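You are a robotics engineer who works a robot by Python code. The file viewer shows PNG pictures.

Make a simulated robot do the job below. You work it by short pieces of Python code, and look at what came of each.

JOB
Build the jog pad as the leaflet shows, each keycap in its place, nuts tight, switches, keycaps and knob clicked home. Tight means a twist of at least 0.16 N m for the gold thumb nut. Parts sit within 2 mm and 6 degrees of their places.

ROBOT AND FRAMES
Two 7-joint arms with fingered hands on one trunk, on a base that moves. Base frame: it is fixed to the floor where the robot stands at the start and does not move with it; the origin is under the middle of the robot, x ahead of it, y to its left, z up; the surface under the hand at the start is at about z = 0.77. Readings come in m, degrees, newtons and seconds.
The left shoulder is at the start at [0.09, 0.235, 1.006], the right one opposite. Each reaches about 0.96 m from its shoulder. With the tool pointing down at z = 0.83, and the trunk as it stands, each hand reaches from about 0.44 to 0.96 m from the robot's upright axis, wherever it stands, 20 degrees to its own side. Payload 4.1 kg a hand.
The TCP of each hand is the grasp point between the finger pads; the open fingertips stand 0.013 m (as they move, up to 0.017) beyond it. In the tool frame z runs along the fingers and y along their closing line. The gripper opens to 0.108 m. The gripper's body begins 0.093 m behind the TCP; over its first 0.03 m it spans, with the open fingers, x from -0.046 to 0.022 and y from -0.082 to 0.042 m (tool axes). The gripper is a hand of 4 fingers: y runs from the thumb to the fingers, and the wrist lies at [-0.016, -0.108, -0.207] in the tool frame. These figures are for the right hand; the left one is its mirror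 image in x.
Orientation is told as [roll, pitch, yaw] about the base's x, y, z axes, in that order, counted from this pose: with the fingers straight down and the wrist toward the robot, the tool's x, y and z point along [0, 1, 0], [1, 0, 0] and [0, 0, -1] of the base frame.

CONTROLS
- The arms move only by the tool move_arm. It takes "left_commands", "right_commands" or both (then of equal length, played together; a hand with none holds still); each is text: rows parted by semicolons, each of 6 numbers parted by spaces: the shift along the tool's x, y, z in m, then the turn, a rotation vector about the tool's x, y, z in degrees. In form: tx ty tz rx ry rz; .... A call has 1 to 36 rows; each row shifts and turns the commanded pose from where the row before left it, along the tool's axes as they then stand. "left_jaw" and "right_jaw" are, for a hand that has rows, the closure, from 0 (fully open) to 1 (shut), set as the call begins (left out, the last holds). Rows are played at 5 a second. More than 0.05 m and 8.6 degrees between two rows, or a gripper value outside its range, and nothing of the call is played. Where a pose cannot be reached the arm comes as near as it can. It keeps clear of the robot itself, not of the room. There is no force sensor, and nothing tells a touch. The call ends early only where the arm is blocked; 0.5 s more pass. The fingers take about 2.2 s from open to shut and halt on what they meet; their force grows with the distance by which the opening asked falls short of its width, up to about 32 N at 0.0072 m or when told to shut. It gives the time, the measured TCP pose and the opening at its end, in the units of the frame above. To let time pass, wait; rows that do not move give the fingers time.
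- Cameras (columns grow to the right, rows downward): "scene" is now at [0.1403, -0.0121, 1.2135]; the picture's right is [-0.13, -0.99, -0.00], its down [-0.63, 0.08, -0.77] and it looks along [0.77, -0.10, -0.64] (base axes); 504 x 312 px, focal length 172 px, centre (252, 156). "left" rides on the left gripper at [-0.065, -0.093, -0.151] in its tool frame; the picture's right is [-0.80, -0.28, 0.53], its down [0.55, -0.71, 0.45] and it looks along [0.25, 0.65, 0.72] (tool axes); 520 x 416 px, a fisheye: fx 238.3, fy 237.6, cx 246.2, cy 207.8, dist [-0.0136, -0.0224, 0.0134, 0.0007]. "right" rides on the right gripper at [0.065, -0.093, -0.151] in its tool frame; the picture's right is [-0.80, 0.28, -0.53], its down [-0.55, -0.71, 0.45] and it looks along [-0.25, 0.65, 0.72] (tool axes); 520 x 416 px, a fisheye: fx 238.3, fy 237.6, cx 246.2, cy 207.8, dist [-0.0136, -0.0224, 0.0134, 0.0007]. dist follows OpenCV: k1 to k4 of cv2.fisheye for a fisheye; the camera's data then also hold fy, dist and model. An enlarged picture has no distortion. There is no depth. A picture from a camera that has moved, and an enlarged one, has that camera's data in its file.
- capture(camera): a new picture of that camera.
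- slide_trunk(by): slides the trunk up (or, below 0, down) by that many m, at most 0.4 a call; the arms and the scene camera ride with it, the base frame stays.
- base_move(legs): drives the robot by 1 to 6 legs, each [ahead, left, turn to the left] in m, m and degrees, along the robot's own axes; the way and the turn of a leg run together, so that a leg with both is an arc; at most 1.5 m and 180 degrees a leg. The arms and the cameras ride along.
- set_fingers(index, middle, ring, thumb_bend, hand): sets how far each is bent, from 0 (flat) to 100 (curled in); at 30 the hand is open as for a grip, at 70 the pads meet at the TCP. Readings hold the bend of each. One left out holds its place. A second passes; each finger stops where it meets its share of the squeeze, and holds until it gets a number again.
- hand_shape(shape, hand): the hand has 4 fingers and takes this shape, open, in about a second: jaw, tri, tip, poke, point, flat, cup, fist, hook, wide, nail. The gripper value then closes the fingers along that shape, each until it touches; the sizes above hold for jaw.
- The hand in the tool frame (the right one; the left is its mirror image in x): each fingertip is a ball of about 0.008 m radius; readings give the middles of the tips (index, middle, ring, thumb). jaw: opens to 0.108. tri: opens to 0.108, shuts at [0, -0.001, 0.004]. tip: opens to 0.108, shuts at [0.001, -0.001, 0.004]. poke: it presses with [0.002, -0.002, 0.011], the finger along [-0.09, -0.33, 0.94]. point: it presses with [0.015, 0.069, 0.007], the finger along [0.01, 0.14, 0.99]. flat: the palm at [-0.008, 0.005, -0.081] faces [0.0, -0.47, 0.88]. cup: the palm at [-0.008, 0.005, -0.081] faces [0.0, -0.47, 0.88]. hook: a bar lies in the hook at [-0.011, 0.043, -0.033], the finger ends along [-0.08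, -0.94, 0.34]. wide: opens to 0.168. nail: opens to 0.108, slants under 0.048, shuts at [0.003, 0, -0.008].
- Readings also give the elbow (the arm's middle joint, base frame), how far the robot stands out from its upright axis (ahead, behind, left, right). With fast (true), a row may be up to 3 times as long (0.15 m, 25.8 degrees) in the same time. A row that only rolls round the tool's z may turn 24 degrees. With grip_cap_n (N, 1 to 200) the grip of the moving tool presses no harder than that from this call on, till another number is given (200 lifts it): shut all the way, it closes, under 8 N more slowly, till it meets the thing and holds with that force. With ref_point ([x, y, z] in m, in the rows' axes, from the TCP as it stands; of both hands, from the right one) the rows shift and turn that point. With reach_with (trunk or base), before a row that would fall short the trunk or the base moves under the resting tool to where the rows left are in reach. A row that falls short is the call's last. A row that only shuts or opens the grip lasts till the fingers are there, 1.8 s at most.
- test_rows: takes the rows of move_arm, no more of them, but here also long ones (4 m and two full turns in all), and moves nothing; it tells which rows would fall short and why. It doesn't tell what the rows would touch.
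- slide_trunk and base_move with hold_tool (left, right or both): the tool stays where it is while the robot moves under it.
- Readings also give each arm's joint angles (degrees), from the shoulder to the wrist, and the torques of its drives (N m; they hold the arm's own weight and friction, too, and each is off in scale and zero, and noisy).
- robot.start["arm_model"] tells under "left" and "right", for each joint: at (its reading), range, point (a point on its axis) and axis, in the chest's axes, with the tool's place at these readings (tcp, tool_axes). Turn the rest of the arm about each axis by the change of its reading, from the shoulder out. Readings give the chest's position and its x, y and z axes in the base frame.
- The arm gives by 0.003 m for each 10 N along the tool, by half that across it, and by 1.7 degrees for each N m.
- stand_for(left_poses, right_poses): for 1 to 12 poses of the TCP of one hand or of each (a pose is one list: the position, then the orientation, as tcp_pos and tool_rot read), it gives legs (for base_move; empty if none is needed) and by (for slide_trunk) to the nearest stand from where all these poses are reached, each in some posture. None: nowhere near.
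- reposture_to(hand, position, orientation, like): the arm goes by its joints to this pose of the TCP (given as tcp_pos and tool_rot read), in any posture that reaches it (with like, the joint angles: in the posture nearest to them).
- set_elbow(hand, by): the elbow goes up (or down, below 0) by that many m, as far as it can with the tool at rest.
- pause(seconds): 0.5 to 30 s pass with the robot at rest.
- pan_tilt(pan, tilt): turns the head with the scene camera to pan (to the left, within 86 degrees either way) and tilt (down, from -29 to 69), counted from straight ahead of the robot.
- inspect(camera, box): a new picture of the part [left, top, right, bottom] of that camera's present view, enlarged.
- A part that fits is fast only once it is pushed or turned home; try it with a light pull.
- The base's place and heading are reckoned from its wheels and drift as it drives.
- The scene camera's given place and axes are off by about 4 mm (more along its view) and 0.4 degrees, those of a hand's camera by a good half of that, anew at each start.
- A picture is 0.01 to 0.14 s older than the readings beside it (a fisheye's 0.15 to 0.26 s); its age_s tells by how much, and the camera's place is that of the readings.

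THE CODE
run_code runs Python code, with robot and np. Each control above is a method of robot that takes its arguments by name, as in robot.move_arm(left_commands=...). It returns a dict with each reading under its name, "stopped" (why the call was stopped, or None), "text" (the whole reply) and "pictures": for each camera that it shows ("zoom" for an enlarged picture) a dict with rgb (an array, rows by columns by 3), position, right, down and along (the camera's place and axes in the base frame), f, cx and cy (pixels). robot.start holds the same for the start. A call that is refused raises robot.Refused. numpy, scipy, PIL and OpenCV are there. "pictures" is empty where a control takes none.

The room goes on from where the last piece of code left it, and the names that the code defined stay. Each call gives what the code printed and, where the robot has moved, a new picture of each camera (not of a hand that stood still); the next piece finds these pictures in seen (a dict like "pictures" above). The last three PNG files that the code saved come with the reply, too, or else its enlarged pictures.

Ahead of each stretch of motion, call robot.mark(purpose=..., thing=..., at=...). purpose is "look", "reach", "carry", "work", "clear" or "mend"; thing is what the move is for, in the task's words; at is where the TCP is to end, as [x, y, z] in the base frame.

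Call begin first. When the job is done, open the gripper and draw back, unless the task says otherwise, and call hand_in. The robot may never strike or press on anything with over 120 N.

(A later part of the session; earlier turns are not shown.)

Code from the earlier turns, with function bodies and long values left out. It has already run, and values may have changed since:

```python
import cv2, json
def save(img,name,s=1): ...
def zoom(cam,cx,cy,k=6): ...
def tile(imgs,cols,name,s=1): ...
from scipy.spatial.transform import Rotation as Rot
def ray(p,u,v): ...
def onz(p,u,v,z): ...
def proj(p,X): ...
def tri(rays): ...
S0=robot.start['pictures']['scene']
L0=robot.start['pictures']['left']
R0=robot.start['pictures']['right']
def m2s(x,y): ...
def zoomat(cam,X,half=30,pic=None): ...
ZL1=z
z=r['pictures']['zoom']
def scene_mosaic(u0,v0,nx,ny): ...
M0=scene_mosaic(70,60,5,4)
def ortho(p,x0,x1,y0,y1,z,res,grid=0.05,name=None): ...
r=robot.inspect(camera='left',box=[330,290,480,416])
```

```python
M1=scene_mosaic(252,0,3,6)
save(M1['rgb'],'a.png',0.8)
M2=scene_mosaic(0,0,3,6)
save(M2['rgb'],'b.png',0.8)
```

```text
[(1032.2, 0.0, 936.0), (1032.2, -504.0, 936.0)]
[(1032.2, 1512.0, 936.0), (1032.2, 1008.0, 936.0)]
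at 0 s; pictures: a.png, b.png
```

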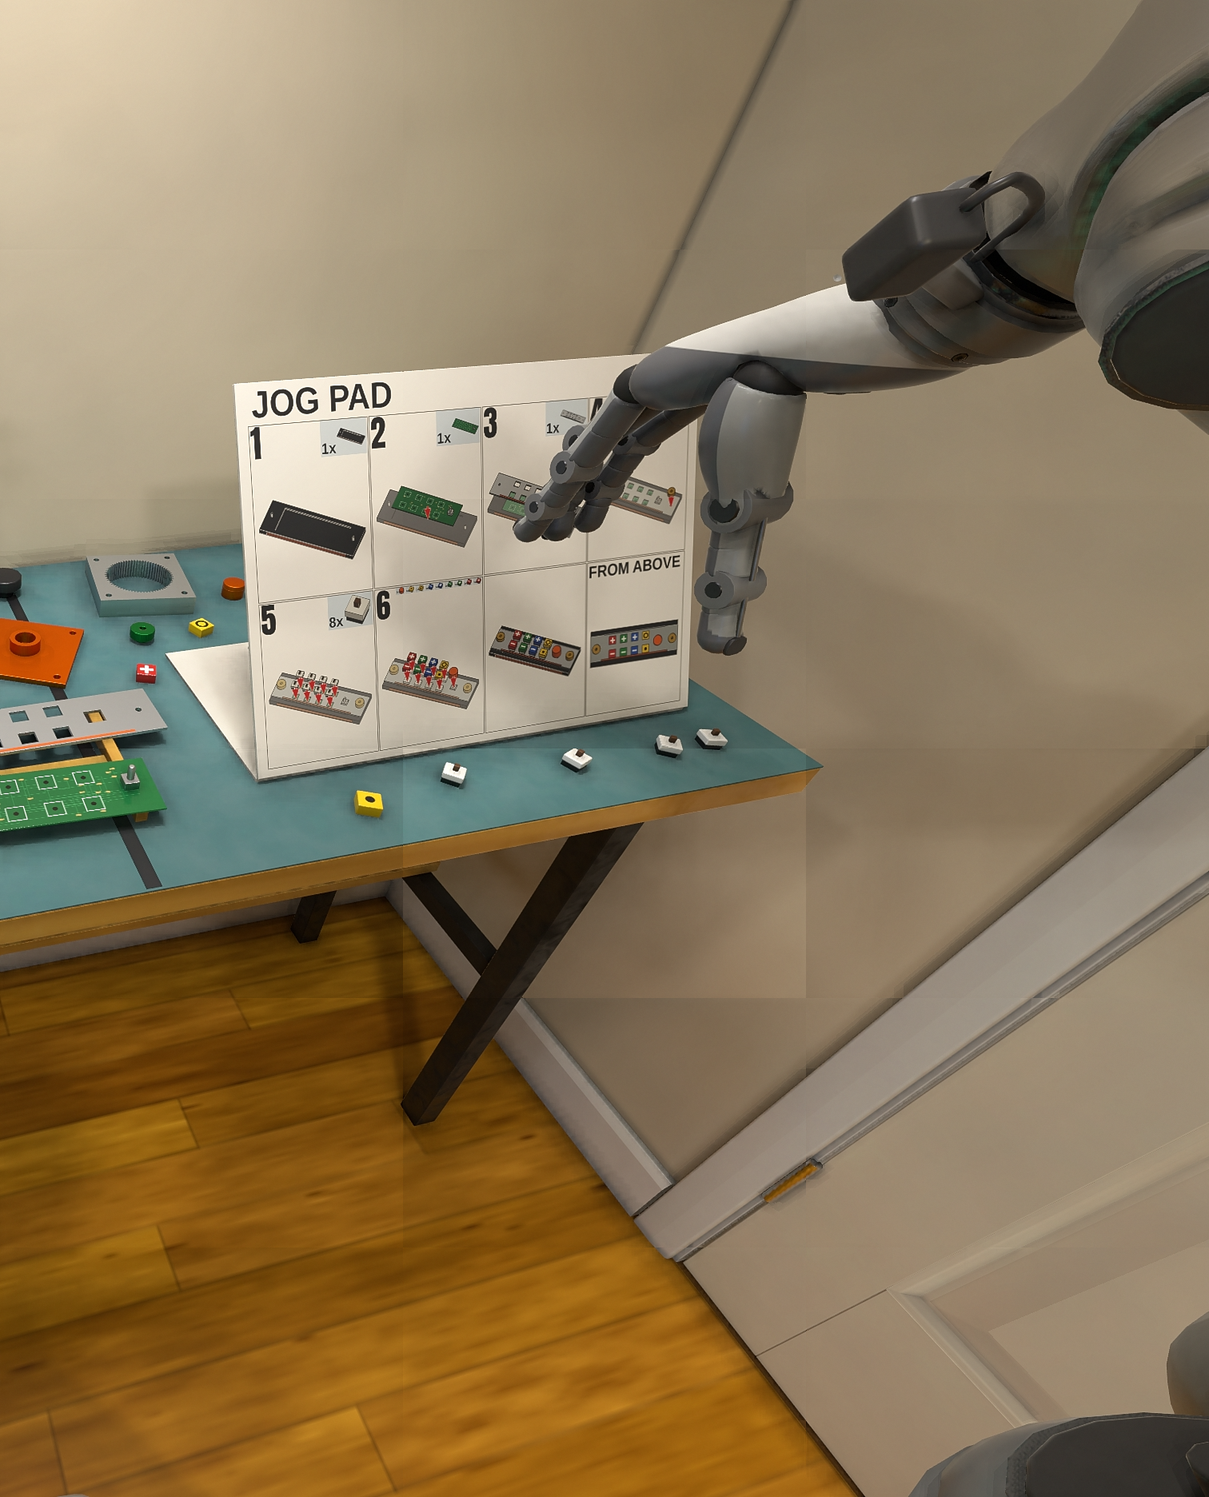

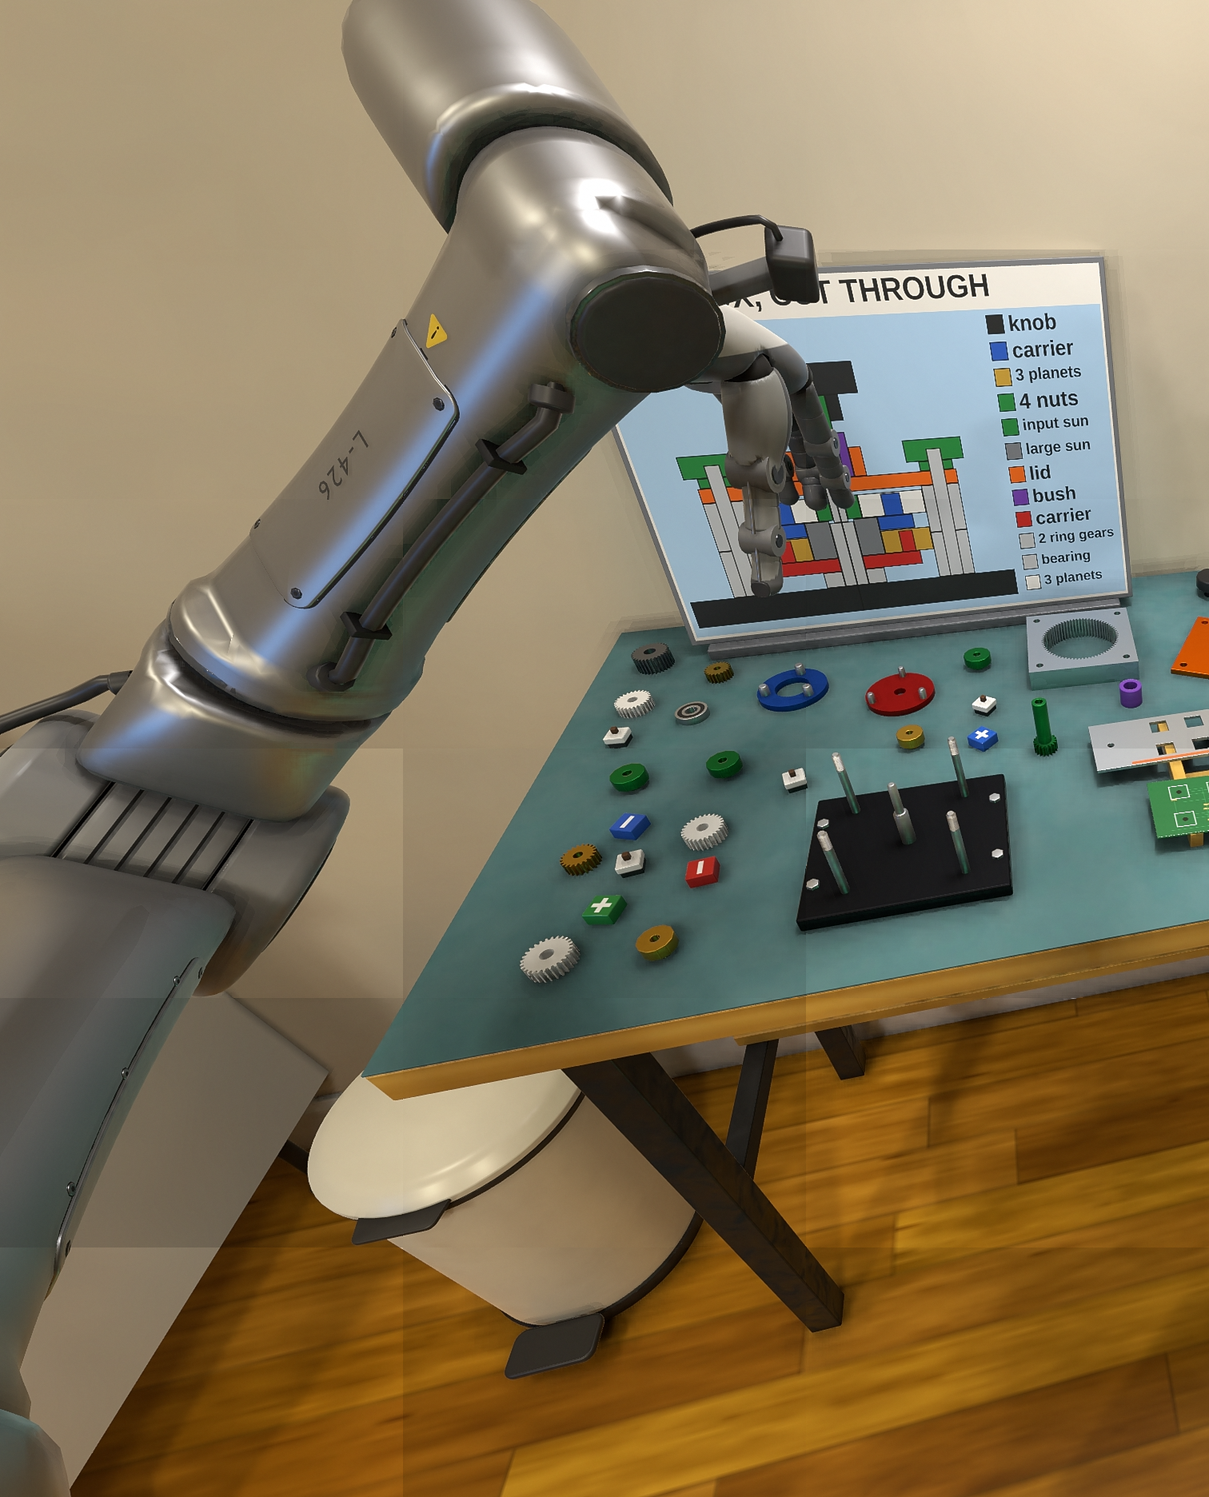

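```python
TH=np.radians(5.85)
Vv=np.array([np.cos(TH),np.sin(TH),0]);Uu=np.array([-np.sin(TH),np.cos(TH),0]);O=np.array([0.4875,0,0])
def vu(X): X=np.array(X)-O; return np.array([X@Vv,X@Uu,X[2]])
def xy(v,u,z): return O+v*Vv+u*Uu+np.array([0,0,z])
for n,(x,y,z) in dict(legFRl=(402,1105,0),legFRf=(413,1125,0),legFRr=(432,1121,0),legBR=(300,941,0),corner=(385,897,0),wall1=(634,1219,0),door=(862,1495,0),backwall=(0,970,0),tabFR=(822,766,.77),tabF=(0,920,.77),tabB=(240,544,.77),leafBR=(687,708,.772),leafBL=(259,780,.772),foot=(166,654,.772)).items():
    X=onz(M1,x/.8,y/.8,z);print(n,X,vu(X))
for n,(x,y,z) in dict(legFL=(811,1331,0),legFLr=(843,1326,0),legBL=(863,1075,0),tabFL=(362,1076,.77),tabBL=(621,632,.77),tabF=(1208,920,.77)).items():
    X=onz(M2,x/.8,y/.8,z);print(n,X,vu(X))
z=robot.inspect(camera='right',box=[215,40,275,100])['pictures']['zoom'];save(z['rgb'],'a.png');ZR1=z
z=robot.inspect(camera='right',box=[0,250,140,416])['pictures']['zoom'];save(z['rgb'],'b.png');ZR2=z
z=robot.inspect(camera='left',box=[330,290,480,416])['pictures']['zoom'];ZL3=z
z=robot.inspect(camera='right',box=[180,200,400,416])['pictures']['zoom'];save(z['rgb'],'c.png');ZR3=z
```

```text
legFRl [ 0.681  -0.6952  0.    ] [ 0.1216 -0.7113  0.    ]
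legFRf [ 0.6499 -0.6961  0.    ] [ 0.0906 -0.7091  0.    ]
legFRr [ 0.652  -0.7274  0.    ] [ 0.0895 -0.7403  0.    ]
legBR [ 0.9923 -0.6653  0.    ] [ 0.4343 -0.7133  0.    ]
corner [ 1.0696 -0.8667  0.    ] [ 0.4908 -0.9215  0.    ]
wall1 [ 0.4889 -0.9292  0.    ] [-0.0933 -0.9245  0.    ]
door [ 0.1978 -0.9763  0.    ] [-0.3877 -0.9417  0.    ]
backwall [ 0.9995 -0.1214  0.    ] [ 0.497 -0.173  0.   ]
tabFR [ 0.5659 -0.7484  0.77  ] [ 0.0017 -0.7525  0.77  ]
tabF [ 0.494  -0.0571  0.77  ] [ 0.0007 -0.0575  0.77  ]
tabB [ 1.0232 -0.417   0.77  ] [ 0.4904 -0.4695  0.77  ]
leafBR [ 0.6504 -0.6962  0.772 ] [ 0.0911 -0.7091  0.772 ]
leafBL [ 0.6062 -0.2813  0.772 ] [ 0.0894 -0.292   0.772 ]
foot [ 0.7956 -0.2591  0.772 ] [ 0.2801 -0.2892  0.772 ]
legFL [0.5334 0.4387 0.    ] [0.0904 0.4318 0.    ]
legFLr [0.5338 0.4003 0.    ] [0.0869 0.3935 0.    ]
legBL [0.8753 0.4404 0.    ] [0.4307 0.3986 0.    ]
tabFL [0.4447 0.4368 0.77  ] [0.0019 0.4389 0.77  ]
tabBL [0.9367 0.4917 0.77  ] [0.497  0.4434 0.77  ]
tabF [ 0.4942 -0.0561  0.77  ] [ 0.0009 -0.0564  0.77  ]
at 0 s; pictures: a.png, b.png, c.png
```

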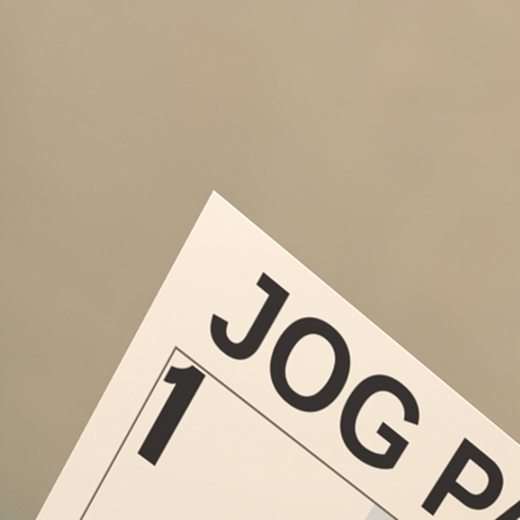

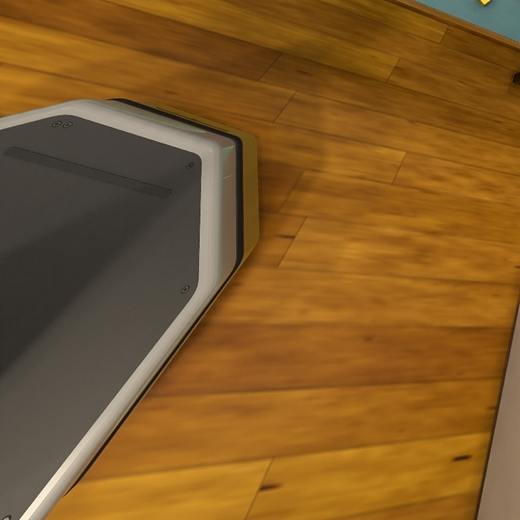

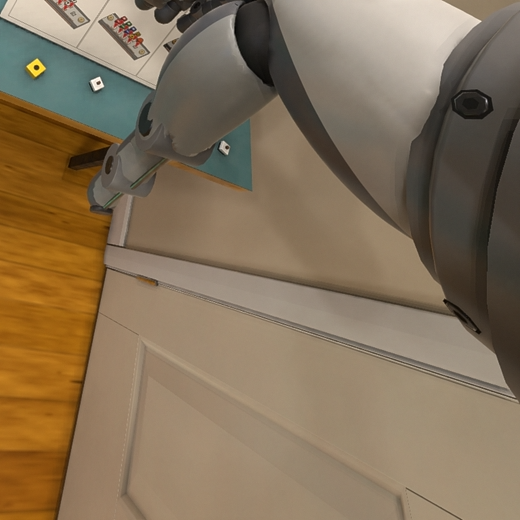

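```python
X,e=tri([ray(M1,234/.8,384/.8),ray(ZR1,213.5,190.5)]);print(X,vu(X),e)
for z in (0.1,0.15,0.2):
    print(z,[onz(ZR2,*p,z)[:2] for p in [(135,100),(250,135),(258,240),(70,490)]],[onz(ZL3,*p,z)[:2] for p in [(345,200),(222,230),(218,370),(520,270)]])
AM=robot.start['arm_model']
R00=np.array([[0,1,0],[1,0,0],[0,0,-1.]]).T
def rpy2R(r): return Rot.from_euler('xyz',r,degrees=True).as_matrix()@R00
def R2rpy(R): return Rot.from_matrix(R@R00.T).as_euler('xyz',degrees=True)
def fk(h,q):
    m=AM[h];R=np.eye(3);t=np.zeros(3);P=[];A=[]
    for i in range(7):
        p=np.array(m['point'][i]);a=np.array(m['axis'][i]);a=a/np.linalg.norm(a)
        P.append(R@p+t);A.append(R@a)
        Ri=Rot.from_rotvec(a*np.radians(q[i]-m['at'][i])).as_matrix()
        t=R@(p-Ri@p)+t;R=R@Ri
    return R@np.array(m['tcp'])+t,R@np.array(m['tool_axes']).T,np.array(P),np.array(A)
for h in ('left','right'):
    p,R,P,A=fk(h,AM[h]['at'])
    print(h,[(R.T@(x-p)) for x in P[4:]],R.T@A[6],np.linalg.norm(np.diff(P,axis=0),axis=1))
    p,R,P,A=fk(h,[0]*7);print(p,P,A)
    # offsets between axis 5 and 6,7
    def ld(i,j):
        n=np.cross(A[i],A[j]);return (P[j]-P[i])@n/np.linalg.norm(n)
    print([round(ld(i,i+1),4) for i in range(6)],ld(4,6) if abs(A[4]@A[6])<.99 else np.linalg.norm(np.cross(P[6]-P[4],A[4])))
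```

```text
[ 0.7465 -0.2613  1.0359] [ 0.231  -0.2864  1.0359] [np.float64(0.00020683665435025425), np.float64(0.00020683665435053018)]
0.1 [array([0.2653, 0.1099]), array([ 0.2716, -0.1106]), array([ 0.1259, -0.2681]), array([-0.1428, -0.2646])] [array([ 0.2819, -0.0898]), array([0.2814, 0.1093]), array([0.1408, 0.2484]), array([ 0.1869, -0.1995])]
0.15 [array([0.2713, 0.0898]), array([ 0.2773, -0.1204]), array([ 0.1384, -0.2705]), array([-0.1177, -0.2672])] [array([ 0.2951, -0.0799]), array([0.2947, 0.1097]), array([0.1609, 0.242 ]), array([ 0.2048, -0.1843])]
0.2 [array([0.2773, 0.0696]), array([ 0.283 , -0.1302]), array([ 0.151 , -0.2729]), array([-0.0925, -0.2697])] [array([ 0.3084, -0.07  ]), array([0.308, 0.11 ]), array([0.181 , 0.2356]), array([ 0.2226, -0.1691])]
left [array([ 0.1557, -0.1784, -0.033 ]), array([ 0.0161, -0.1082, -0.2069]), array([ 0.0162, -0.0751, -0.163 ])] [-0.     -0.6018 -0.7986] [0.0736 0.1148 0.2699 0.1102 0.2338 0.0549]
[ 0.0317  0.2883 -0.9432] [[ 0.0663  0.1666  0.0004]
 [ 0.0663  0.2402  0.0003]
 [ 0.0667  0.2401 -0.1146]
 [ 0.0993  0.2399 -0.3825]
 [ 0.0682  0.2397 -0.4882]
 [ 0.069   0.3047 -0.7128]
 [ 0.0692  0.3046 -0.7677]] [[ 0.0011 -0.9556 -0.2946]
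 [ 1.      0.      0.0037]
 [-0.0037  0.001   1.    ]
 [-0.0001 -1.      0.001 ]
 [-0.0037  0.001   1.    ]
 [-0.0001 -1.      0.0011]
 [-0.0037  0.0011  1.    ]]
[np.float64(-0.0218), np.float64(-0.0001), np.float64(0.0316), np.float64(0.0315), np.float64(-0.0001), np.float64(0.0001)] 0.06519601683390322
right [array([-0.1542, -0.2198, -0.0549]), array([-0.0162, -0.1082, -0.207 ]), array([-0.0162, -0.0751, -0.1631])] [-0.      0.6018  0.7987] [0.0736 0.1148 0.27   0.1102 0.2338 0.055 ]
[ 0.0318 -0.2883 -0.9428] [[ 0.0663 -0.1647  0.0007]
 [ 0.0663 -0.2383  0.0008]
 [ 0.0668 -0.2385 -0.1141]
 [ 0.0993 -0.2387 -0.3821]
 [ 0.0682 -0.2388 -0.4878]
 [ 0.0691 -0.3043 -0.7122]
 [ 0.0693 -0.3043 -0.7672]] [[-0.0011 -0.9551  0.2964]
 [-1.     -0.0001 -0.0037]
 [ 0.0037 -0.001  -1.    ]
 [-0.     -1.      0.001 ]
 [ 0.0038 -0.0011 -1.    ]
 [-0.0001 -1.      0.0011]
 [ 0.0038 -0.0011 -1.    ]]
[np.float64(0.0218), np.float64(0.0001), np.float64(-0.0316), np.float64(-0.0315), np.float64(-0.0), np.float64(0.0001)] 0.06521624252779248
at 0 s; pictures: none, as the robot has not moved
```

```python
def onu(p,px,py,u):
    o,d=ray(p,px,py);t=(u-vu(o)[1])/(d@Uu);return vu(o+t*d)
u0=vu(onz(ZL1,717/2,874/2,.772));print(u0)
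print(onu(ZL1,843/2,749/2,u0[1]),onu(ZL1,1040/2,570/2,u0[1]))
st=robot.start
def chestT(s): return np.array(s['chest position']),np.array(s['chest axes']).T
def drawcyl(im,p,a,b,r,col=(255,255,0),s=1):
    d=(b-a)/np.linalg.norm(b-a);e1=np.cross(d,[0.3,0.2,1]);e1/=np.linalg.norm(e1);e2=np.cross(d,e1)
    t=np.linspace(0,2*np.pi,40)[:,None]
    for c in (a,b):
        uv=proj(p,c+r*(np.cos(t)*e1+np.sin(t)*e2))*s
        cv2.polylines(im,[uv.astype(np.int32)],True,col,1,cv2.LINE_AA)
im=M2['rgb'].copy()
c,C=chestT(st);p,R,P,A=fk('left',st['left_joint angles']);P=P@C.T+c;A=A@C.T
print(C@p+c,st['left_tcp_pos'])
W=P[5];F=W+0.065*A[5]
drawcyl(im,M2,W-0.04*A[5],W+0.03*A[5],0.038)
drawcyl(im,M2,F,F+0.045*A[5],0.03,(255,0,0))
drawcyl(im,M2,P[4],F+0.08*A[4],0.04,(0,255,0))
drawcyl(im,M2,P[3]-0.05*A[3],P[3]+0.05*A[3],0.05,(0,255,255))
save(im[:1400,:1200],'a.png',0.8)
im=M1['rgb'].copy()
p,R,P,A=fk('right',st['right_joint angles']);P=P@C.T+c;A=A@C.T
W=P[5];F=W-0.065*A[5]*np.sign(-(P[4]-W)@A[5]);print((P[4]-W)@A[5])
drawcyl(im,M1,W-0.04*A[5],W+0.04*A[5],0.038)
drawcyl(im,M1,P[6],P[6]-0.03*A[6],0.035,(255,0,0))
cam=np.array(R0['position']);uv=proj(M1,cam)[0];cv2.circle(im,tuple(uv.astype(int)),4,(0,255,0),-1)
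save(im[:900,600:],'b.png',1)
```

```text
[ 0.2663 -0.3753  0.772 ]
[ 0.2544 -0.3753  0.8176] [ 0.2389 -0.3753  0.8643]
[0.6475 0.1819 0.9897] [0.651, 0.1814, 0.9877]
-0.06521372270629676
at 0 s; pictures: a.png, b.png
```

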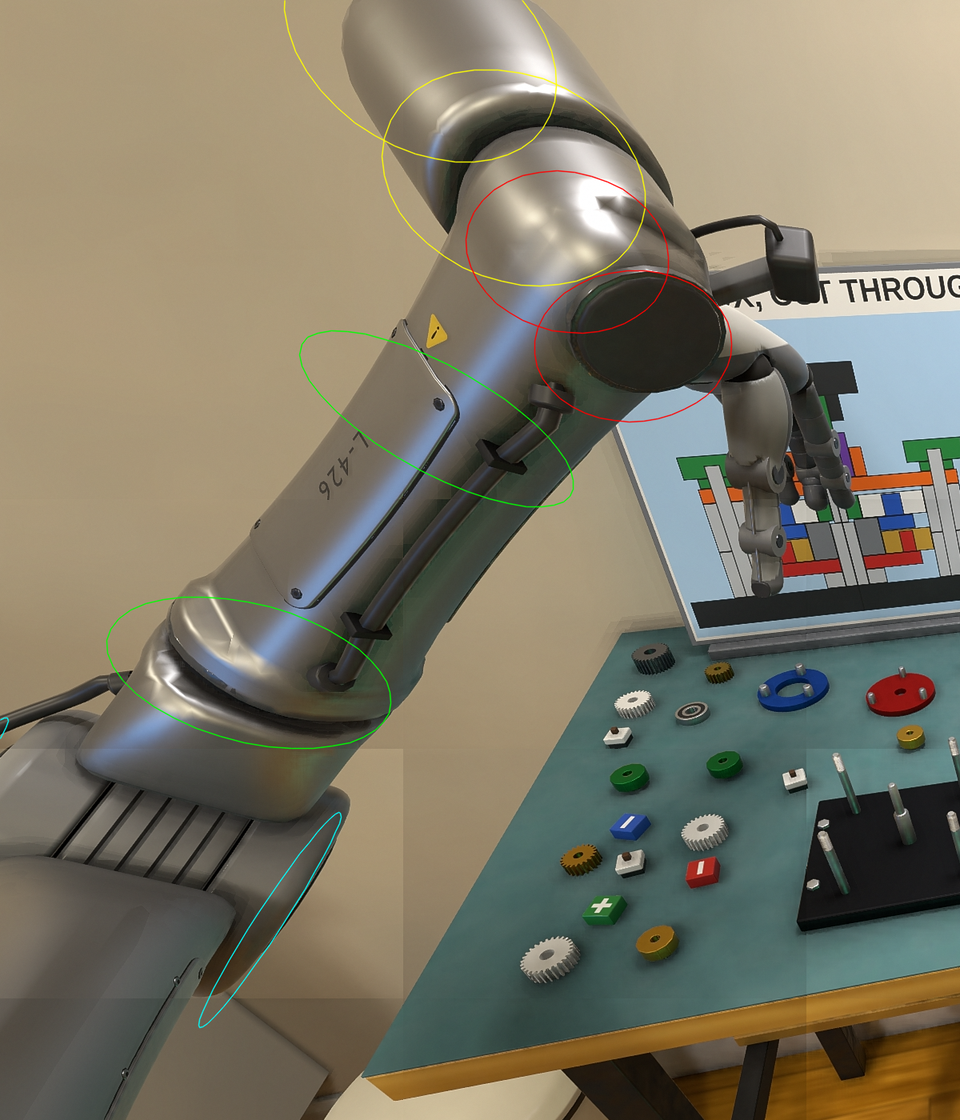

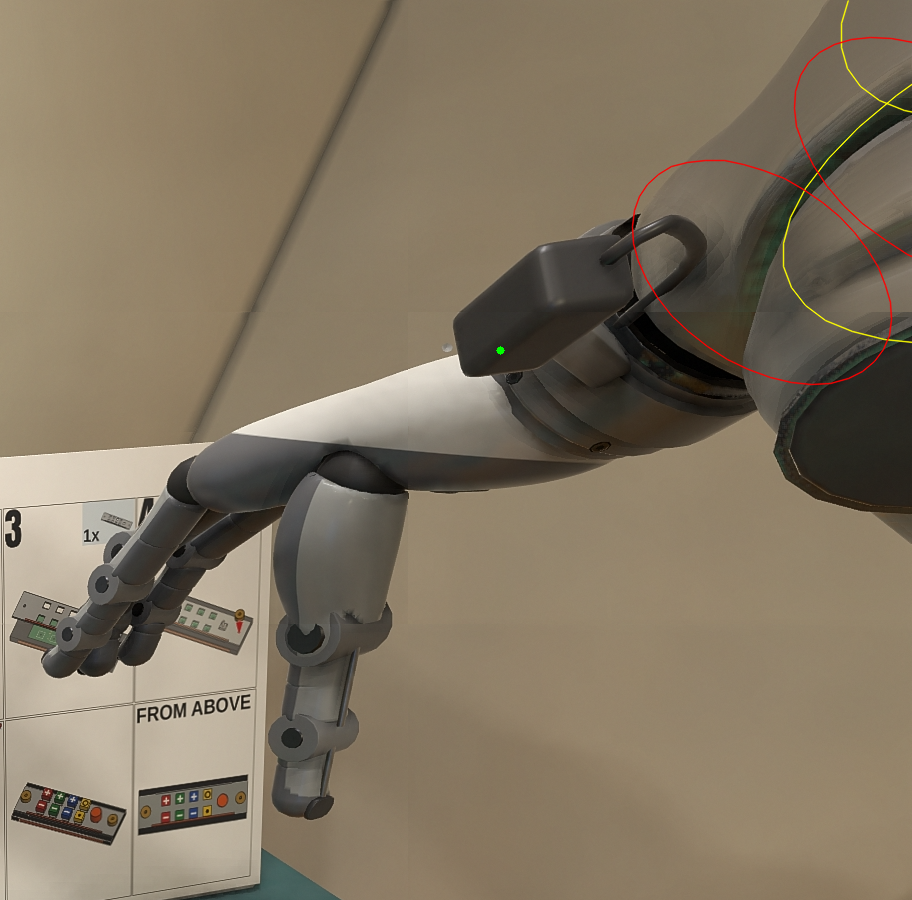

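```python
from scipy.optimize import least_squares
import time
_AM={h:(np.array(AM[h]['point']),np.array([np.array(a)/np.linalg.norm(a) for a in AM[h]['axis']]),np.array(AM[h]['at']),np.array(AM[h]['tcp']),np.array(AM[h]['tool_axes']).T,np.array(AM[h]['range'])) for h in AM}
def rodr(a,t):
    K=np.array([[0,-a[2],a[1]],[a[2],0,-a[0]],[-a[1],a[0],0]]);return np.eye(3)+np.sin(t)*K+(1-np.cos(t))*K@K
def fk(h,q):
    Pp,Aa,at,tcp,TA,_=_AM[h];R=np.eye(3);t=np.zeros(3);P=np.zeros((7,3));A=np.zeros((7,3))
    for i in range(7):
        P[i]=R@Pp[i]+t;A[i]=R@Aa[i]
        Ri=rodr(Aa[i],np.radians(q[i]-at[i]));t=R@(Pp[i]-Ri@Pp[i])+t;R=R@Ri
    return R@tcp+t,R@TA,P,A
def rvec(R):
    w=np.array([R[2,1]-R[1,2],R[0,2]-R[2,0],R[1,0]-R[0,1]])/2;s=np.linalg.norm(w);c=(np.trace(R)-1)/2
    return w*(np.arctan2(s,c)/s if s>1e-9 else 1)
def ik(h,p,R,q0,it=60,marg=3):
    q=np.array(q0,float);rg=_AM[h][5]
    for _ in range(it):
        pp,RR,P,A=fk(h,q);e=np.r_[p-pp,0.3*rvec(R@RR.T)]
        if np.linalg.norm(e)<3e-4: return q,True
        J=np.vstack([np.cross(A,pp-P).T,0.3*A.T])
        for _ in range(2):
            dq=np.degrees(J.T@np.linalg.solve(J@J.T+1e-4*np.eye(6),e))
            bad=((q<=rg[:,0]+marg+1e-6)&(dq<0))|((q>=rg[:,1]-marg-1e-6)&(dq>0))
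            if not bad.any():break
            J[:,bad]=0
        dq*=min(1,20/max(1e-9,np.abs(dq).max()))
        q=np.clip(q+dq,rg[:,0]+marg,rg[:,1]-marg)
    return q,False
def Rz(d): return rodr(np.array([0,0,1.]),np.radians(d))
def spheres(h,q,c,C):
    p,R,P,A=fk(h,q);P=P@C.T+c;A=A@C.T;p=C@p+c;R=C@R
    W=P[5];s=np.sign((P[4]-W)@A[5]);d=s*A[5];F=W+0.065*d;hb=R@np.array([0,-0.6018,-0.7986])
    L=[]
    def seg(a,b,r,n,tag):
        for t in np.linspace(0,1,n): L.append((*(a+(b-a)*t),r,tag))
    seg(P[1],P[3],0.055,6,0);seg(P[3]-0.03*A[3],P[3]+0.03*A[3],0.052,2,0);seg(P[3],P[4],0.047,3,0);seg(P[4],F,0.04,8,0)
    seg(W,F+0.02*d,0.038,4,1);seg(W+0.02*hb,W-0.09*hb,0.038,5,1)
    cam=p+R@np.array([0.065*(1 if h=='right' else -1),-0.1,-0.16]);L.append((*cam,0.03,1))
    return np.array(L)
def segd2(X,a,b):
    a=np.array(a);b=np.array(b);t=np.clip((X-a)@(b-a)/((b-a)@(b-a)),0,1);return np.linalg.norm(X-a-t[:,None]*(b-a),axis=1)
def obst(Sp):
    X=Sp[:,:3]-O;v=X@Vv;u=X@Uu;z=X[:,2];vz=np.stack([v,z],1);r=Sp[:,3]
    def ext(d,u0,u1): return np.hypot(d,np.maximum(0,np.maximum(u0-u,u-u1)))
    D=dict(leaf=ext(segd2(vz,(0.09,0.77),(0.231,1.036)),-0.71,-0.287),strut=ext(segd2(vz,(0.266,0.77),(0.203,0.983)),-0.625,-0.375),
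      back=0.505-v,right=u+0.92,chart=ext(segd2(vz,(0.42,0.77),(0.49,1.09)),-0.11,0.38),table=np.hypot(np.maximum(0,z-0.77),np.maximum(0,-v)))
    return {k:d-r for k,d in D.items()}
rng=np.random.default_rng(0)
def search(h,tp,R,bv,bu,hd,cz,n=25):
    C=Rz(np.degrees(TH)+hd);c=xy(bv,bu,cz);out=[];rg=_AM[h][5]
    for k in range(n):
        q,ok=ik(h,C.T@(tp-c),C.T@R,rng.uniform(rg[:,0],rg[:,1])*0.8,40)
        if ok:
            Sp=spheres(h,q,c,C);D=obst(Sp);m=np.min([D[k] for k in D],0)
            out.append((m[Sp[:,4]==0].min(),m[Sp[:,4]==1].min(),q))
    out.sort(key=lambda o:-min(o[0],o[1]+0.02));return out
tp=xy(0.401,-0.595,0.781);Rg=rpy2R([0,0,8.9])
t=time.time()
for h,bu,hd in [('right',-0.2,0),('right',-0.3,0),('right',-0.3,20),('left',-0.4,-20),('left',-0.5,-10),('left',-0.45,-40)]:
    for cz in (1.2,1.32,1.43):
        o=search(h,tp,Rg,-0.28,bu,hd,cz,14)
        print(h,bu,hd,cz,len(o),[(round(a,3),round(b,3),np.round(q)) for a,b,q in o[:1]])
print(time.time()-t)
```

```text
right -0.2 0 1.2 12 [(np.float64(0.046), np.float64(0.022), array([  94.,   52., -142.,   78., -144.,    7.,  -73.]))]
right -0.2 0 1.32 11 [(np.float64(0.047), np.float64(0.022), array([ 78.,   6., 140.,  61., -45., -44., -93.]))]
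right -0.2 0 1.43 14 [(np.float64(0.042), np.float64(0.022), array([  60.,   33., -127.,   36., -152.,   -2.,  -73.]))]
right -0.3 0 1.2 8 [(np.float64(0.041), np.float64(0.022), array([  86.,   54., -120.,   82., -127.,   23., -101.]))]
right -0.3 0 1.32 11 [(np.float64(-0.03), np.float64(0.022), array([ 35., -15.,  44.,  74., -11., -60., -32.]))]
right -0.3 0 1.43 11 [(np.float64(0.037), np.float64(0.022), array([  57.,   34., -108.,   42., -126.,    9., -115.]))]
right -0.3 20 1.2 13 [(np.float64(0.062), np.float64(0.022), array([  90.,   14.,  139.,   97.,  -41.,  -59., -102.]))]
right -0.3 20 1.32 10 [(np.float64(0.063), np.float64(0.022), array([  77.,   14.,  144.,   83.,  -32.,  -53., -105.]))]
right -0.3 20 1.43 9 [(np.float64(0.036), np.float64(0.022), array([  29.,   59.,  -69.,   64., -153.,   21., -107.]))]
left -0.4 -20 1.2 10 [(np.float64(-0.012), np.float64(-0.011), array([  93.,   21., -129.,   87.,   54.,  -53.,  135.]))]
left -0.4 -20 1.32 8 [(np.float64(0.056), np.float64(0.02), array([  85.,    4., -142.,   46.,  -95.,   36.,  -72.]))]
left -0.4 -20 1.43 5 [(np.float64(0.023), np.float64(0.02), array([  56.,   -6.,  -22.,    5.,  161.,   36., -107.]))]
left -0.5 -10 1.2 9 [(np.float64(-0.013), np.float64(0.001), array([ 103.,   13., -144.,   91.,   49.,  -39.,  147.]))]
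left -0.5 -10 1.32 8 [(np.float64(-0.011), np.float64(0.02), array([  53.,   17.,  -63.,   60., -160.,   65., -105.]))]
left -0.5 -10 1.43 6 [(np.float64(0.036), np.float64(0.02), array([  59.,    1.,  -97.,   23., -137.,   37.,  -96.]))]
left -0.45 -40 1.2 4 [(np.float64(0.01), np.float64(0.009), array([  92.,   51., -140.,  111.,   37.,  -56.,  153.]))]
left -0.45 -40 1.32 11 [(np.float64(0.014), np.float64(0.02), array([ 86., -14., 144.,  79., -50., -14., -44.]))]
left -0.45 -40 1.43 11 [(np.float64(0.064), np.float64(0.02), array([  46.,   39.,  -81.,   62., -154.,   56.,  -72.]))]
3.7027175426483154
at 0 s; pictures: none, as the robot has not moved
```

```python
def manifold(h,p,R,q,step=6,n=70):
    out=[q.copy()];rg=_AM[h][5]
    for sg in (1,-1):
        qq=q.copy();prev=None;L=[]
        for k in range(n):
            pp,RR,P,A=fk(h,qq);J=np.vstack([np.cross(A,pp-P).T,0.3*A.T]);nv=np.linalg.svd(J)[2][-1]
            if prev is None: nv=nv*sg
            elif nv@prev<0: nv=-nv
            prev=nv;q2=qq+step*nv
            if (q2<rg[:,0]+2).any() or (q2>rg[:,1]-2).any():break
            qq,ok=ik(h,p,R,q2,8,marg=0)
            if not ok:break
            L.append(qq)
        out=out+L if sg==1 else L[::-1]+out
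    return out
def clear(h,q,c,C):
    Sp=spheres(h,q,c,C);D=obst(Sp);m=np.min([D[k] for k in D],0);return m[Sp[:,4]==0].min(),m[Sp[:,4]==1].min()
for bv,bu,hd,cz in [(-0.28,-0.12,0,1.40),(-0.28,-0.12,0,1.25),(-0.25,-0.05,0,1.35),(-0.25,-0.2,0,1.42)]:
    C=Rz(np.degrees(TH)+hd);c=xy(bv,bu,cz);print('---',bv,bu,hd,cz)
    for q0 in ([50,40,-60,50,60,-40,60],[60,33,-100,40,-140,20,-80]):
        q,ok=ik('right',C.T@(tp-c),C.T@Rg,q0)
        if not ok: print('no');continue
        for qq in manifold('right',C.T@(tp-c),C.T@Rg,q,10,40)[::4]:
            print(np.round(qq),np.round(clear('right',qq,c,C),3),np.round(vu(C@fk('right',qq)[2][3]+c),2))
        print()
print(robot.stand_for(right_poses=[list(tp)+[0,0,8.9]]))
print(robot.test_rows(right_commands='0.1 0.1 0 0 0 0'))
```

```text
--- -0.28 -0.12 0 1.4
[ 61.  20. 145.  27. -58. -33. -82.] [0.036 0.022] [ 0.13 -0.45  1.22]
[ 57.  14. 115.  30. -35. -40. -75.] [0.024 0.022] [ 0.12 -0.43  1.2 ]
[ 49.  10.  85.  35. -14. -45. -64.] [-0.     0.022] [ 0.1  -0.41  1.17]
[ 40.  10.  55.  40.   5. -47. -50.] [-0.025  0.022] [ 0.06 -0.42  1.13]
[ 31.  15.  25.  44.  22. -46. -33.] [-0.037  0.022] [ 0.02 -0.45  1.11]
[ 27.  25.  -5.  48.  37. -39. -15.] [-0.029  0.022] [-0.   -0.5   1.11]
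[ 28.  36. -34.  50.  49. -29.   4.] [-0.031  0.022] [-0.01 -0.55  1.14]
[ 34.  44. -64.  51.  54. -17.  25.] [-0.039  0.013] [ 0.01 -0.58  1.18]
[ 41.  47. -87.  50.  45.  -7.  52.] [-0.035 -0.015] [ 0.03 -0.59  1.2 ]
[ 43.  47. -96.  45.  22.   1.  82.] [-0.032 -0.029] [ 0.04 -0.59  1.21]
[ 41.  45. -93.  37.  -6.   7. 107.] [-0.034 -0.013] [ 0.03 -0.58  1.2 ]
[ 38.  43. -77.  30. -37.  13. 124.] [-0.036  0.012] [ 0.03 -0.57  1.18]
[ 34.  40. -53.  26. -66.  20. 132.] [-0.038  0.016] [ 0.02 -0.56  1.17]
[ 31.  36. -26.  25. -94.  27. 134.] [-0.039  0.017] [ 0.01 -0.55  1.15]
[  29.   30.    3.   26. -120.   33.  131.] [-0.04   0.016] [ 0.01 -0.53  1.13]
[  29.   22.   33.   30. -144.   40.  124.] [-0.04   0.012] [ 0.01 -0.5   1.12]

[  61.   35. -144.   28. -131.  -16.  -80.] [0.041 0.022] [ 0.12 -0.51  1.25]

--- -0.28 -0.12 0 1.25
[ 83.  16. 142.  61. -55. -49. -93.] [0.048 0.022] [ 0.18 -0.39  1.2 ]
[ 73.   5. 115.  64. -38. -61. -80.] [0.012 0.022] [ 0.17 -0.34  1.13]
[ 59.  -0.  87.  67. -21. -69. -65.] [-0.04   0.022] [ 0.13 -0.33  1.06]
[ 44.   1.  59.  71.  -5. -74. -48.] [-0.034  0.022] [ 0.08 -0.36  0.99]
[ 31.  10.  32.  74.  11. -73. -29.] [-0.038  0.022] [ 0.02 -0.42  0.95]
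[ 23.  25.   7.  77.  27. -67.  -9.] [-0.039  0.022] [-0.03 -0.51  0.95]
[ 22.  42. -17.  79.  40. -55.  10.] [-0.028  0.022] [-0.05 -0.6   1.  ]
[ 28.  57. -44.  81.  47. -40.  29.] [-0.037  0.008] [-0.04 -0.65  1.07]
[ 41.  65. -72.  81.  46. -27.  48.] [-0.036 -0.011] [-0.01 -0.67  1.14]
[ 54.  67. -97.  79.  35. -15.  71.] [-0.033 -0.026] [ 0.02 -0.66  1.19]
[  62.   66. -112.   75.   15.   -8.   99.] [-0.035 -0.024] [ 0.04 -0.65  1.21]
[  64.   65. -117.   69.  -11.   -2.  128.] [-0.039  0.014] [ 0.05 -0.65  1.22]
[  63.   65. -113.   64.  -39.    4.  154.] [-0.031  0.022] [ 0.05 -0.65  1.21]

[  84.   52. -144.   62. -130.   -7.  -90.] [0.047 0.022] [ 0.13 -0.57  1.27]
[  83.   54. -137.   67. -160.   -0.  -65.] [0.04  0.022] [ 0.12 -0.57  1.27]

--- -0.25 -0.05 0 1.35
[ 65.  25. 144.  38. -55. -44. -91.] [0.045 0.022] [ 0.17 -0.41  1.21]
[ 59.  17. 115.  42. -32. -53. -82.] [0.027 0.022] [ 0.16 -0.37  1.17]
[ 50.  12.  86.  47. -12. -59. -69.] [-0.011  0.022] [ 0.13 -0.36  1.12]
[ 38.  12.  58.  51.   7. -60. -53.] [-0.031  0.022] [ 0.08 -0.37  1.08]
[ 28.  19.  29.  55.  25. -57. -36.] [-0.029  0.022] [ 0.03 -0.41  1.05]
[ 22.  31.   2.  58.  41. -49. -19.] [-0.036  0.022] [-0.01 -0.48  1.06]
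[ 22.  45. -26.  61.  54. -36.  -2.] [-0.027  0.022] [-0.02 -0.54  1.1 ]
[ 30.  55. -56.  62.  62. -22.  15.] [-0.035  0.022] [ 0.   -0.57  1.16]
[ 39.  59. -83.  62.  57.  -9.  37.] [-0.039 -0.001] [ 0.03 -0.58  1.2 ]
[ 43.  59. -95.  58.  36.  -0.  66.] [-0.034 -0.024] [ 0.04 -0.58  1.21]
[ 42.  58. -95.  52.   9.   5.  94.] [-0.033 -0.028] [ 0.04 -0.57  1.2 ]
[ 38.  57. -85.  45. -21.  11. 116.] [-0.035 -0.   ] [ 0.03 -0.57  1.19]
[ 33.  54. -66.  39. -50.  19. 131.] [-0.038  0.015] [ 0.02 -0.56  1.16]
[ 28.  49. -40.  37. -78.  27. 137.] [-0.04   0.018] [ 0.   -0.55  1.14]
[  24.   42.  -12.   36. -104.   36.  137.] [-0.038  0.018] [-0.   -0.53  1.11]
[  23.   33.   17.   38. -128.   45.  131.] [-0.036  0.016] [-0.   -0.49  1.08]
[  26.   23.   45.   42. -150.   54.  122.] [-0.038  0.008] [ 0.01 -0.45  1.06]

[  62.   52. -124.   44. -158.  -12.  -76.] [0.041 0.022] [ 0.12 -0.52  1.26]
[  65.   47. -143.   39. -128.  -19.  -91.] [0.047 0.022] [ 0.14 -0.5   1.26]

--- -0.25 -0.2 0 1.42
[ 66.   8. 140.  48. -38. -38. -97.] [0.051 0.022] [ 0.17 -0.45  1.25]
[ 57.  -1. 110.  51. -23. -45. -81.] [0.029 0.022] [ 0.14 -0.41  1.2 ]
[ 45.  -5.  80.  54. -10. -49. -63.] [-0.007  0.022] [ 0.1  -0.4   1.15]
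[ 33.  -3.  50.  56.   2. -49. -44.] [-0.027  0.022] [ 0.04 -0.42  1.11]
[ 23.   6.  20.  59.  13. -47. -24.] [-0.038  0.022] [-0.   -0.48  1.08]
[ 18.  19.  -7.  61.  23. -41.  -2.] [-0.026  0.022] [-0.02 -0.55  1.09]
[ 20.  32. -34.  62.  28. -32.  23.] [-0.037  0.016] [-0.02 -0.62  1.12]
[ 27.  42. -60.  61.  24. -23.  49.] [-0.036 -0.013] [ 0.01 -0.66  1.16]
[ 35.  46. -81.  59.  12. -15.  79.] [-0.034 -0.028] [ 0.03 -0.67  1.2 ]
[ 41.  47. -95.  55.  -7.  -9. 109.] [-0.038 -0.011] [ 0.06 -0.67  1.22]
[  44.   47. -102.   49.  -31.   -5.  139.] [-0.034  0.019] [ 0.07 -0.67  1.23]
[  46.   46. -100.   45.  -59.   -0.  166.] [-0.023  0.022] [ 0.08 -0.66  1.24]

[  63.   38. -142.   43.  -84.  -11. -131.] [0.041 0.022] [ 0.15 -0.6   1.29]
[  57.   42. -119.   44. -111.   -2. -125.] [0.039 0.022] [ 0.13 -0.63  1.28]
[  58.   43. -114.   48. -140.    3.  -99.] [0.046 0.022] [ 0.13 -0.63  1.28]

{'stopped': None, 'text': 'legs: [[0.225, -0.15, 0.0]]\nby: 0.0', 'legs': [[0.225, -0.15, 0.0]], 'by': 0.0, 'pictures': {}}
{'stopped': None, 'text': 'every row is in reach\nright fingertips at the last pose, as now bent (base frame): [[0.646, -0.273, 1.009], [0.647, -0.292, 1.009], [0.647, -0.31, 1.013], [0.524, -0.289, 1.011]]', 'every row is in reach': '', 'right fingertips at the last pose, as now bent (base frame)': [[0.646, -0.273, 1.009], [0.647, -0.292, 1.009], [0.647, -0.31, 1.013], [0.524, -0.289, 1.011]], 'pictures': {}}
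at 0 s; pictures: scene
```

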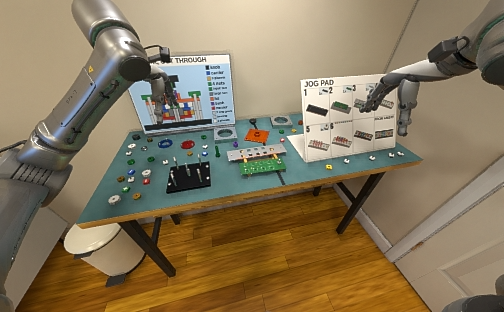

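```python
LOG=[]
def show(r,hands=('left','right')):
    global st
    st=r;LOG.append({k:v for k,v in r.items() if k!='pictures'})
    print('t',r.get('clock'),'stopped',r['stopped'],'base',r.get('robot x, y, heading'),'chest',r.get('chest position'))
    for h in hands:
        if h+'_tcp_pos' in r:
            print(h,r[h+'_tcp_pos'],'vu',vu(r[h+'_tcp_pos']),r[h+'_tool_rot'],'w',r[h+'_width'],'q',r[h+'_joint angles'])
    return r
# keep sharp pictures of the rack from the three start views
ZL_rack=[robot.inspect(camera='left',box=b)['pictures']['zoom'] for b in ([385,170,470,270],)]
ZR_rack=[robot.inspect(camera='right',box=b)['pictures']['zoom'] for b in ([35,100,160,200],)]
robot.mark(purpose='reach',thing='jog pad case behind the leaflet',at=[0.486,-0.384,1.41])
r=show(robot.slide_trunk(by=0.4));print(r['text'])
```

```text
t 5.2 stopped None base [-0.0018, 0.0016, 0.1] chest [0.0059, -0.0018, 1.3912]
left [0.6517, 0.1815, 1.3867] vu [0.1818 0.1638 1.3867] [0.1, 0.1, 0.1] w 0.1074 q [68.7, 43.2, -26.9, 115.0, 55.1, -115.7, 59.0]
right [0.4877, -0.3824, 1.4102] vu [-0.0388 -0.3804  1.4102] [0.1, 0.2, 0.1] w 0.1079 q [38.7, 81.8, 7.7, 134.6, 87.2, -103.9, 54.1]
clock: 5.2
left_tcp_pos: [0.6517, 0.1815, 1.3867]
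left_tool_rot: [0.1, 0.1, 0.1]
left_width: 0.1074
left_shape: jaw
left_bend: [30.0, 30.0, 30.0, 30.0]
left_fingertips: [[-0.0089, 0.0611, 0.0042], [0.0107, 0.0615, 0.0041], [0.0291, 0.0619, -0.0001], [0.0067, -0.0614, 0.0024]]
left_joint angles: [68.7, 43.2, -26.9, 115.0, 55.1, -115.7, 59.0]
left_joint torques: [23.21, 5.11, 6.55, 2.18, -1.03, 0.61, 0.17]
left_elbow: [0.4281, 0.412, 1.3528]
right_tcp_pos: [0.4877, -0.3824, 1.4102]
right_tool_rot: [0.1, 0.2, 0.1]
right_width: 0.1079
right_shape: jaw
right_bend: [30.0, 30.0, 30.0, 30.0]
right_fingertips: [[0.0091, 0.0608, 0.0044], [-0.0101, 0.0621, 0.0036], [-0.0275, 0.062, -0.0004], [-0.0069, -0.0615, 0.0024]]
right_joint angles: [38.7, 81.8, 7.7, 134.6, 87.2, -103.9, 54.1]
right_joint torques: [11.37, 14.9, 5.85, -2.81, -1.23, 0.56, 0.09]
right_elbow: [0.2085, -0.6034, 1.3996]
trunk travel left (down, up): [-0.9, 0.04]
robot x, y, heading: [-0.0018, 0.0016, 0.1]
stands out: [0.734, 0.289, 0.493, 0.682]
chest position: [0.0059, -0.0018, 1.3912]
chest axes: [[1.0, 0.0, -0.0039], [0.0, 1.0, 0.001], [0.0039, -0.001, 1.0]]
head pan, tilt: [-7.3, 39.3]
at 5 s; pictures: scene, right, left, 089_zoom.png, 090_zoom.png
```

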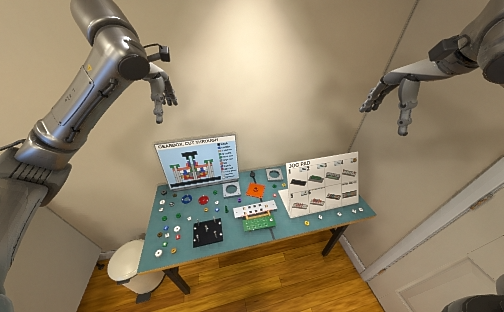

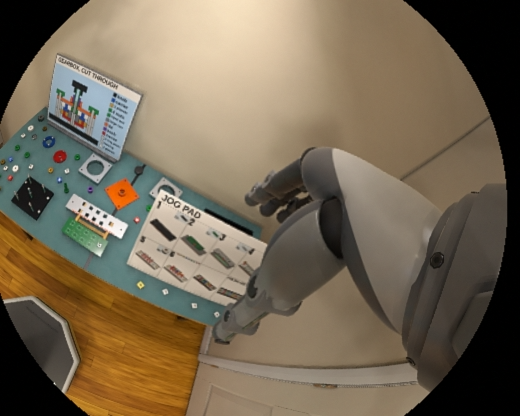

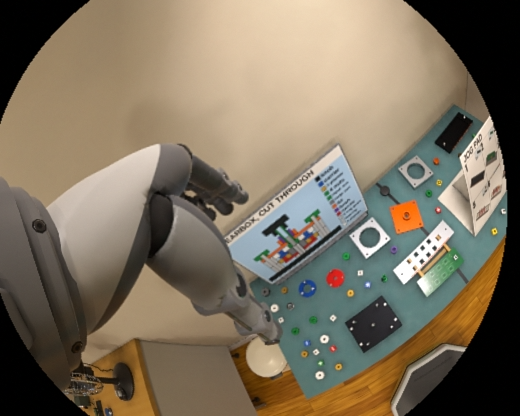

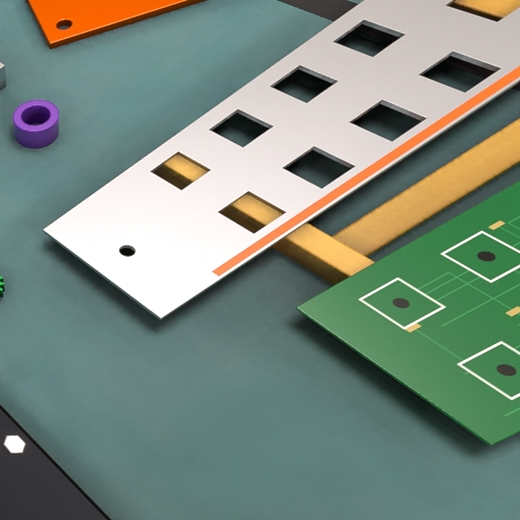

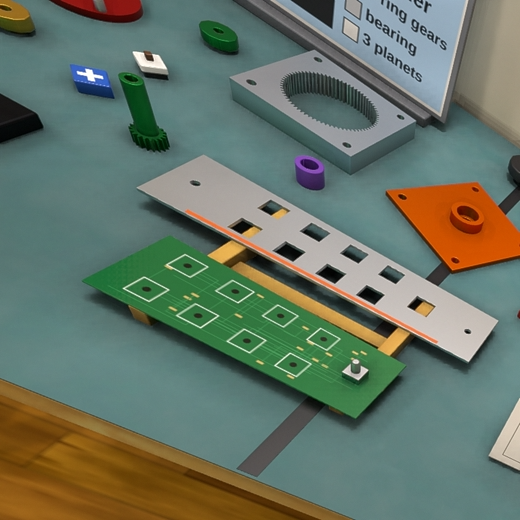

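```python
S1,L1,R1=seen['scene'],seen['left'],seen['right']
M3=scene_mosaic(130,140,3,3)
save(M3['rgb'],'a.png',1.25)
ZL4=robot.inspect(camera='left',box=[425,100,485,160])['pictures']['zoom']
ZL5=robot.inspect(camera='left',box=[415,140,475,200])['pictures']['zoom']
ZR4=robot.inspect(camera='right',box=[195,185,275,265])['pictures']['zoom']
ZR5=robot.inspect(camera='right',box=[60,190,135,265])['pictures']['zoom']
tile([ZL4['rgb'],ZL5['rgb'],ZR4['rgb'],ZR5['rgb']],2,'b.png',1.5)
z=robot.inspect(camera='scene',box=[322,150,366,200])['pictures']['zoom'];save(z['rgb'],'c.png',2.5)
```

```text
[(1032.2, 732.0, 96.0), (1032.2, 228.0, 96.0)]
at 5 s; pictures: a.png, b.png, c.png
```

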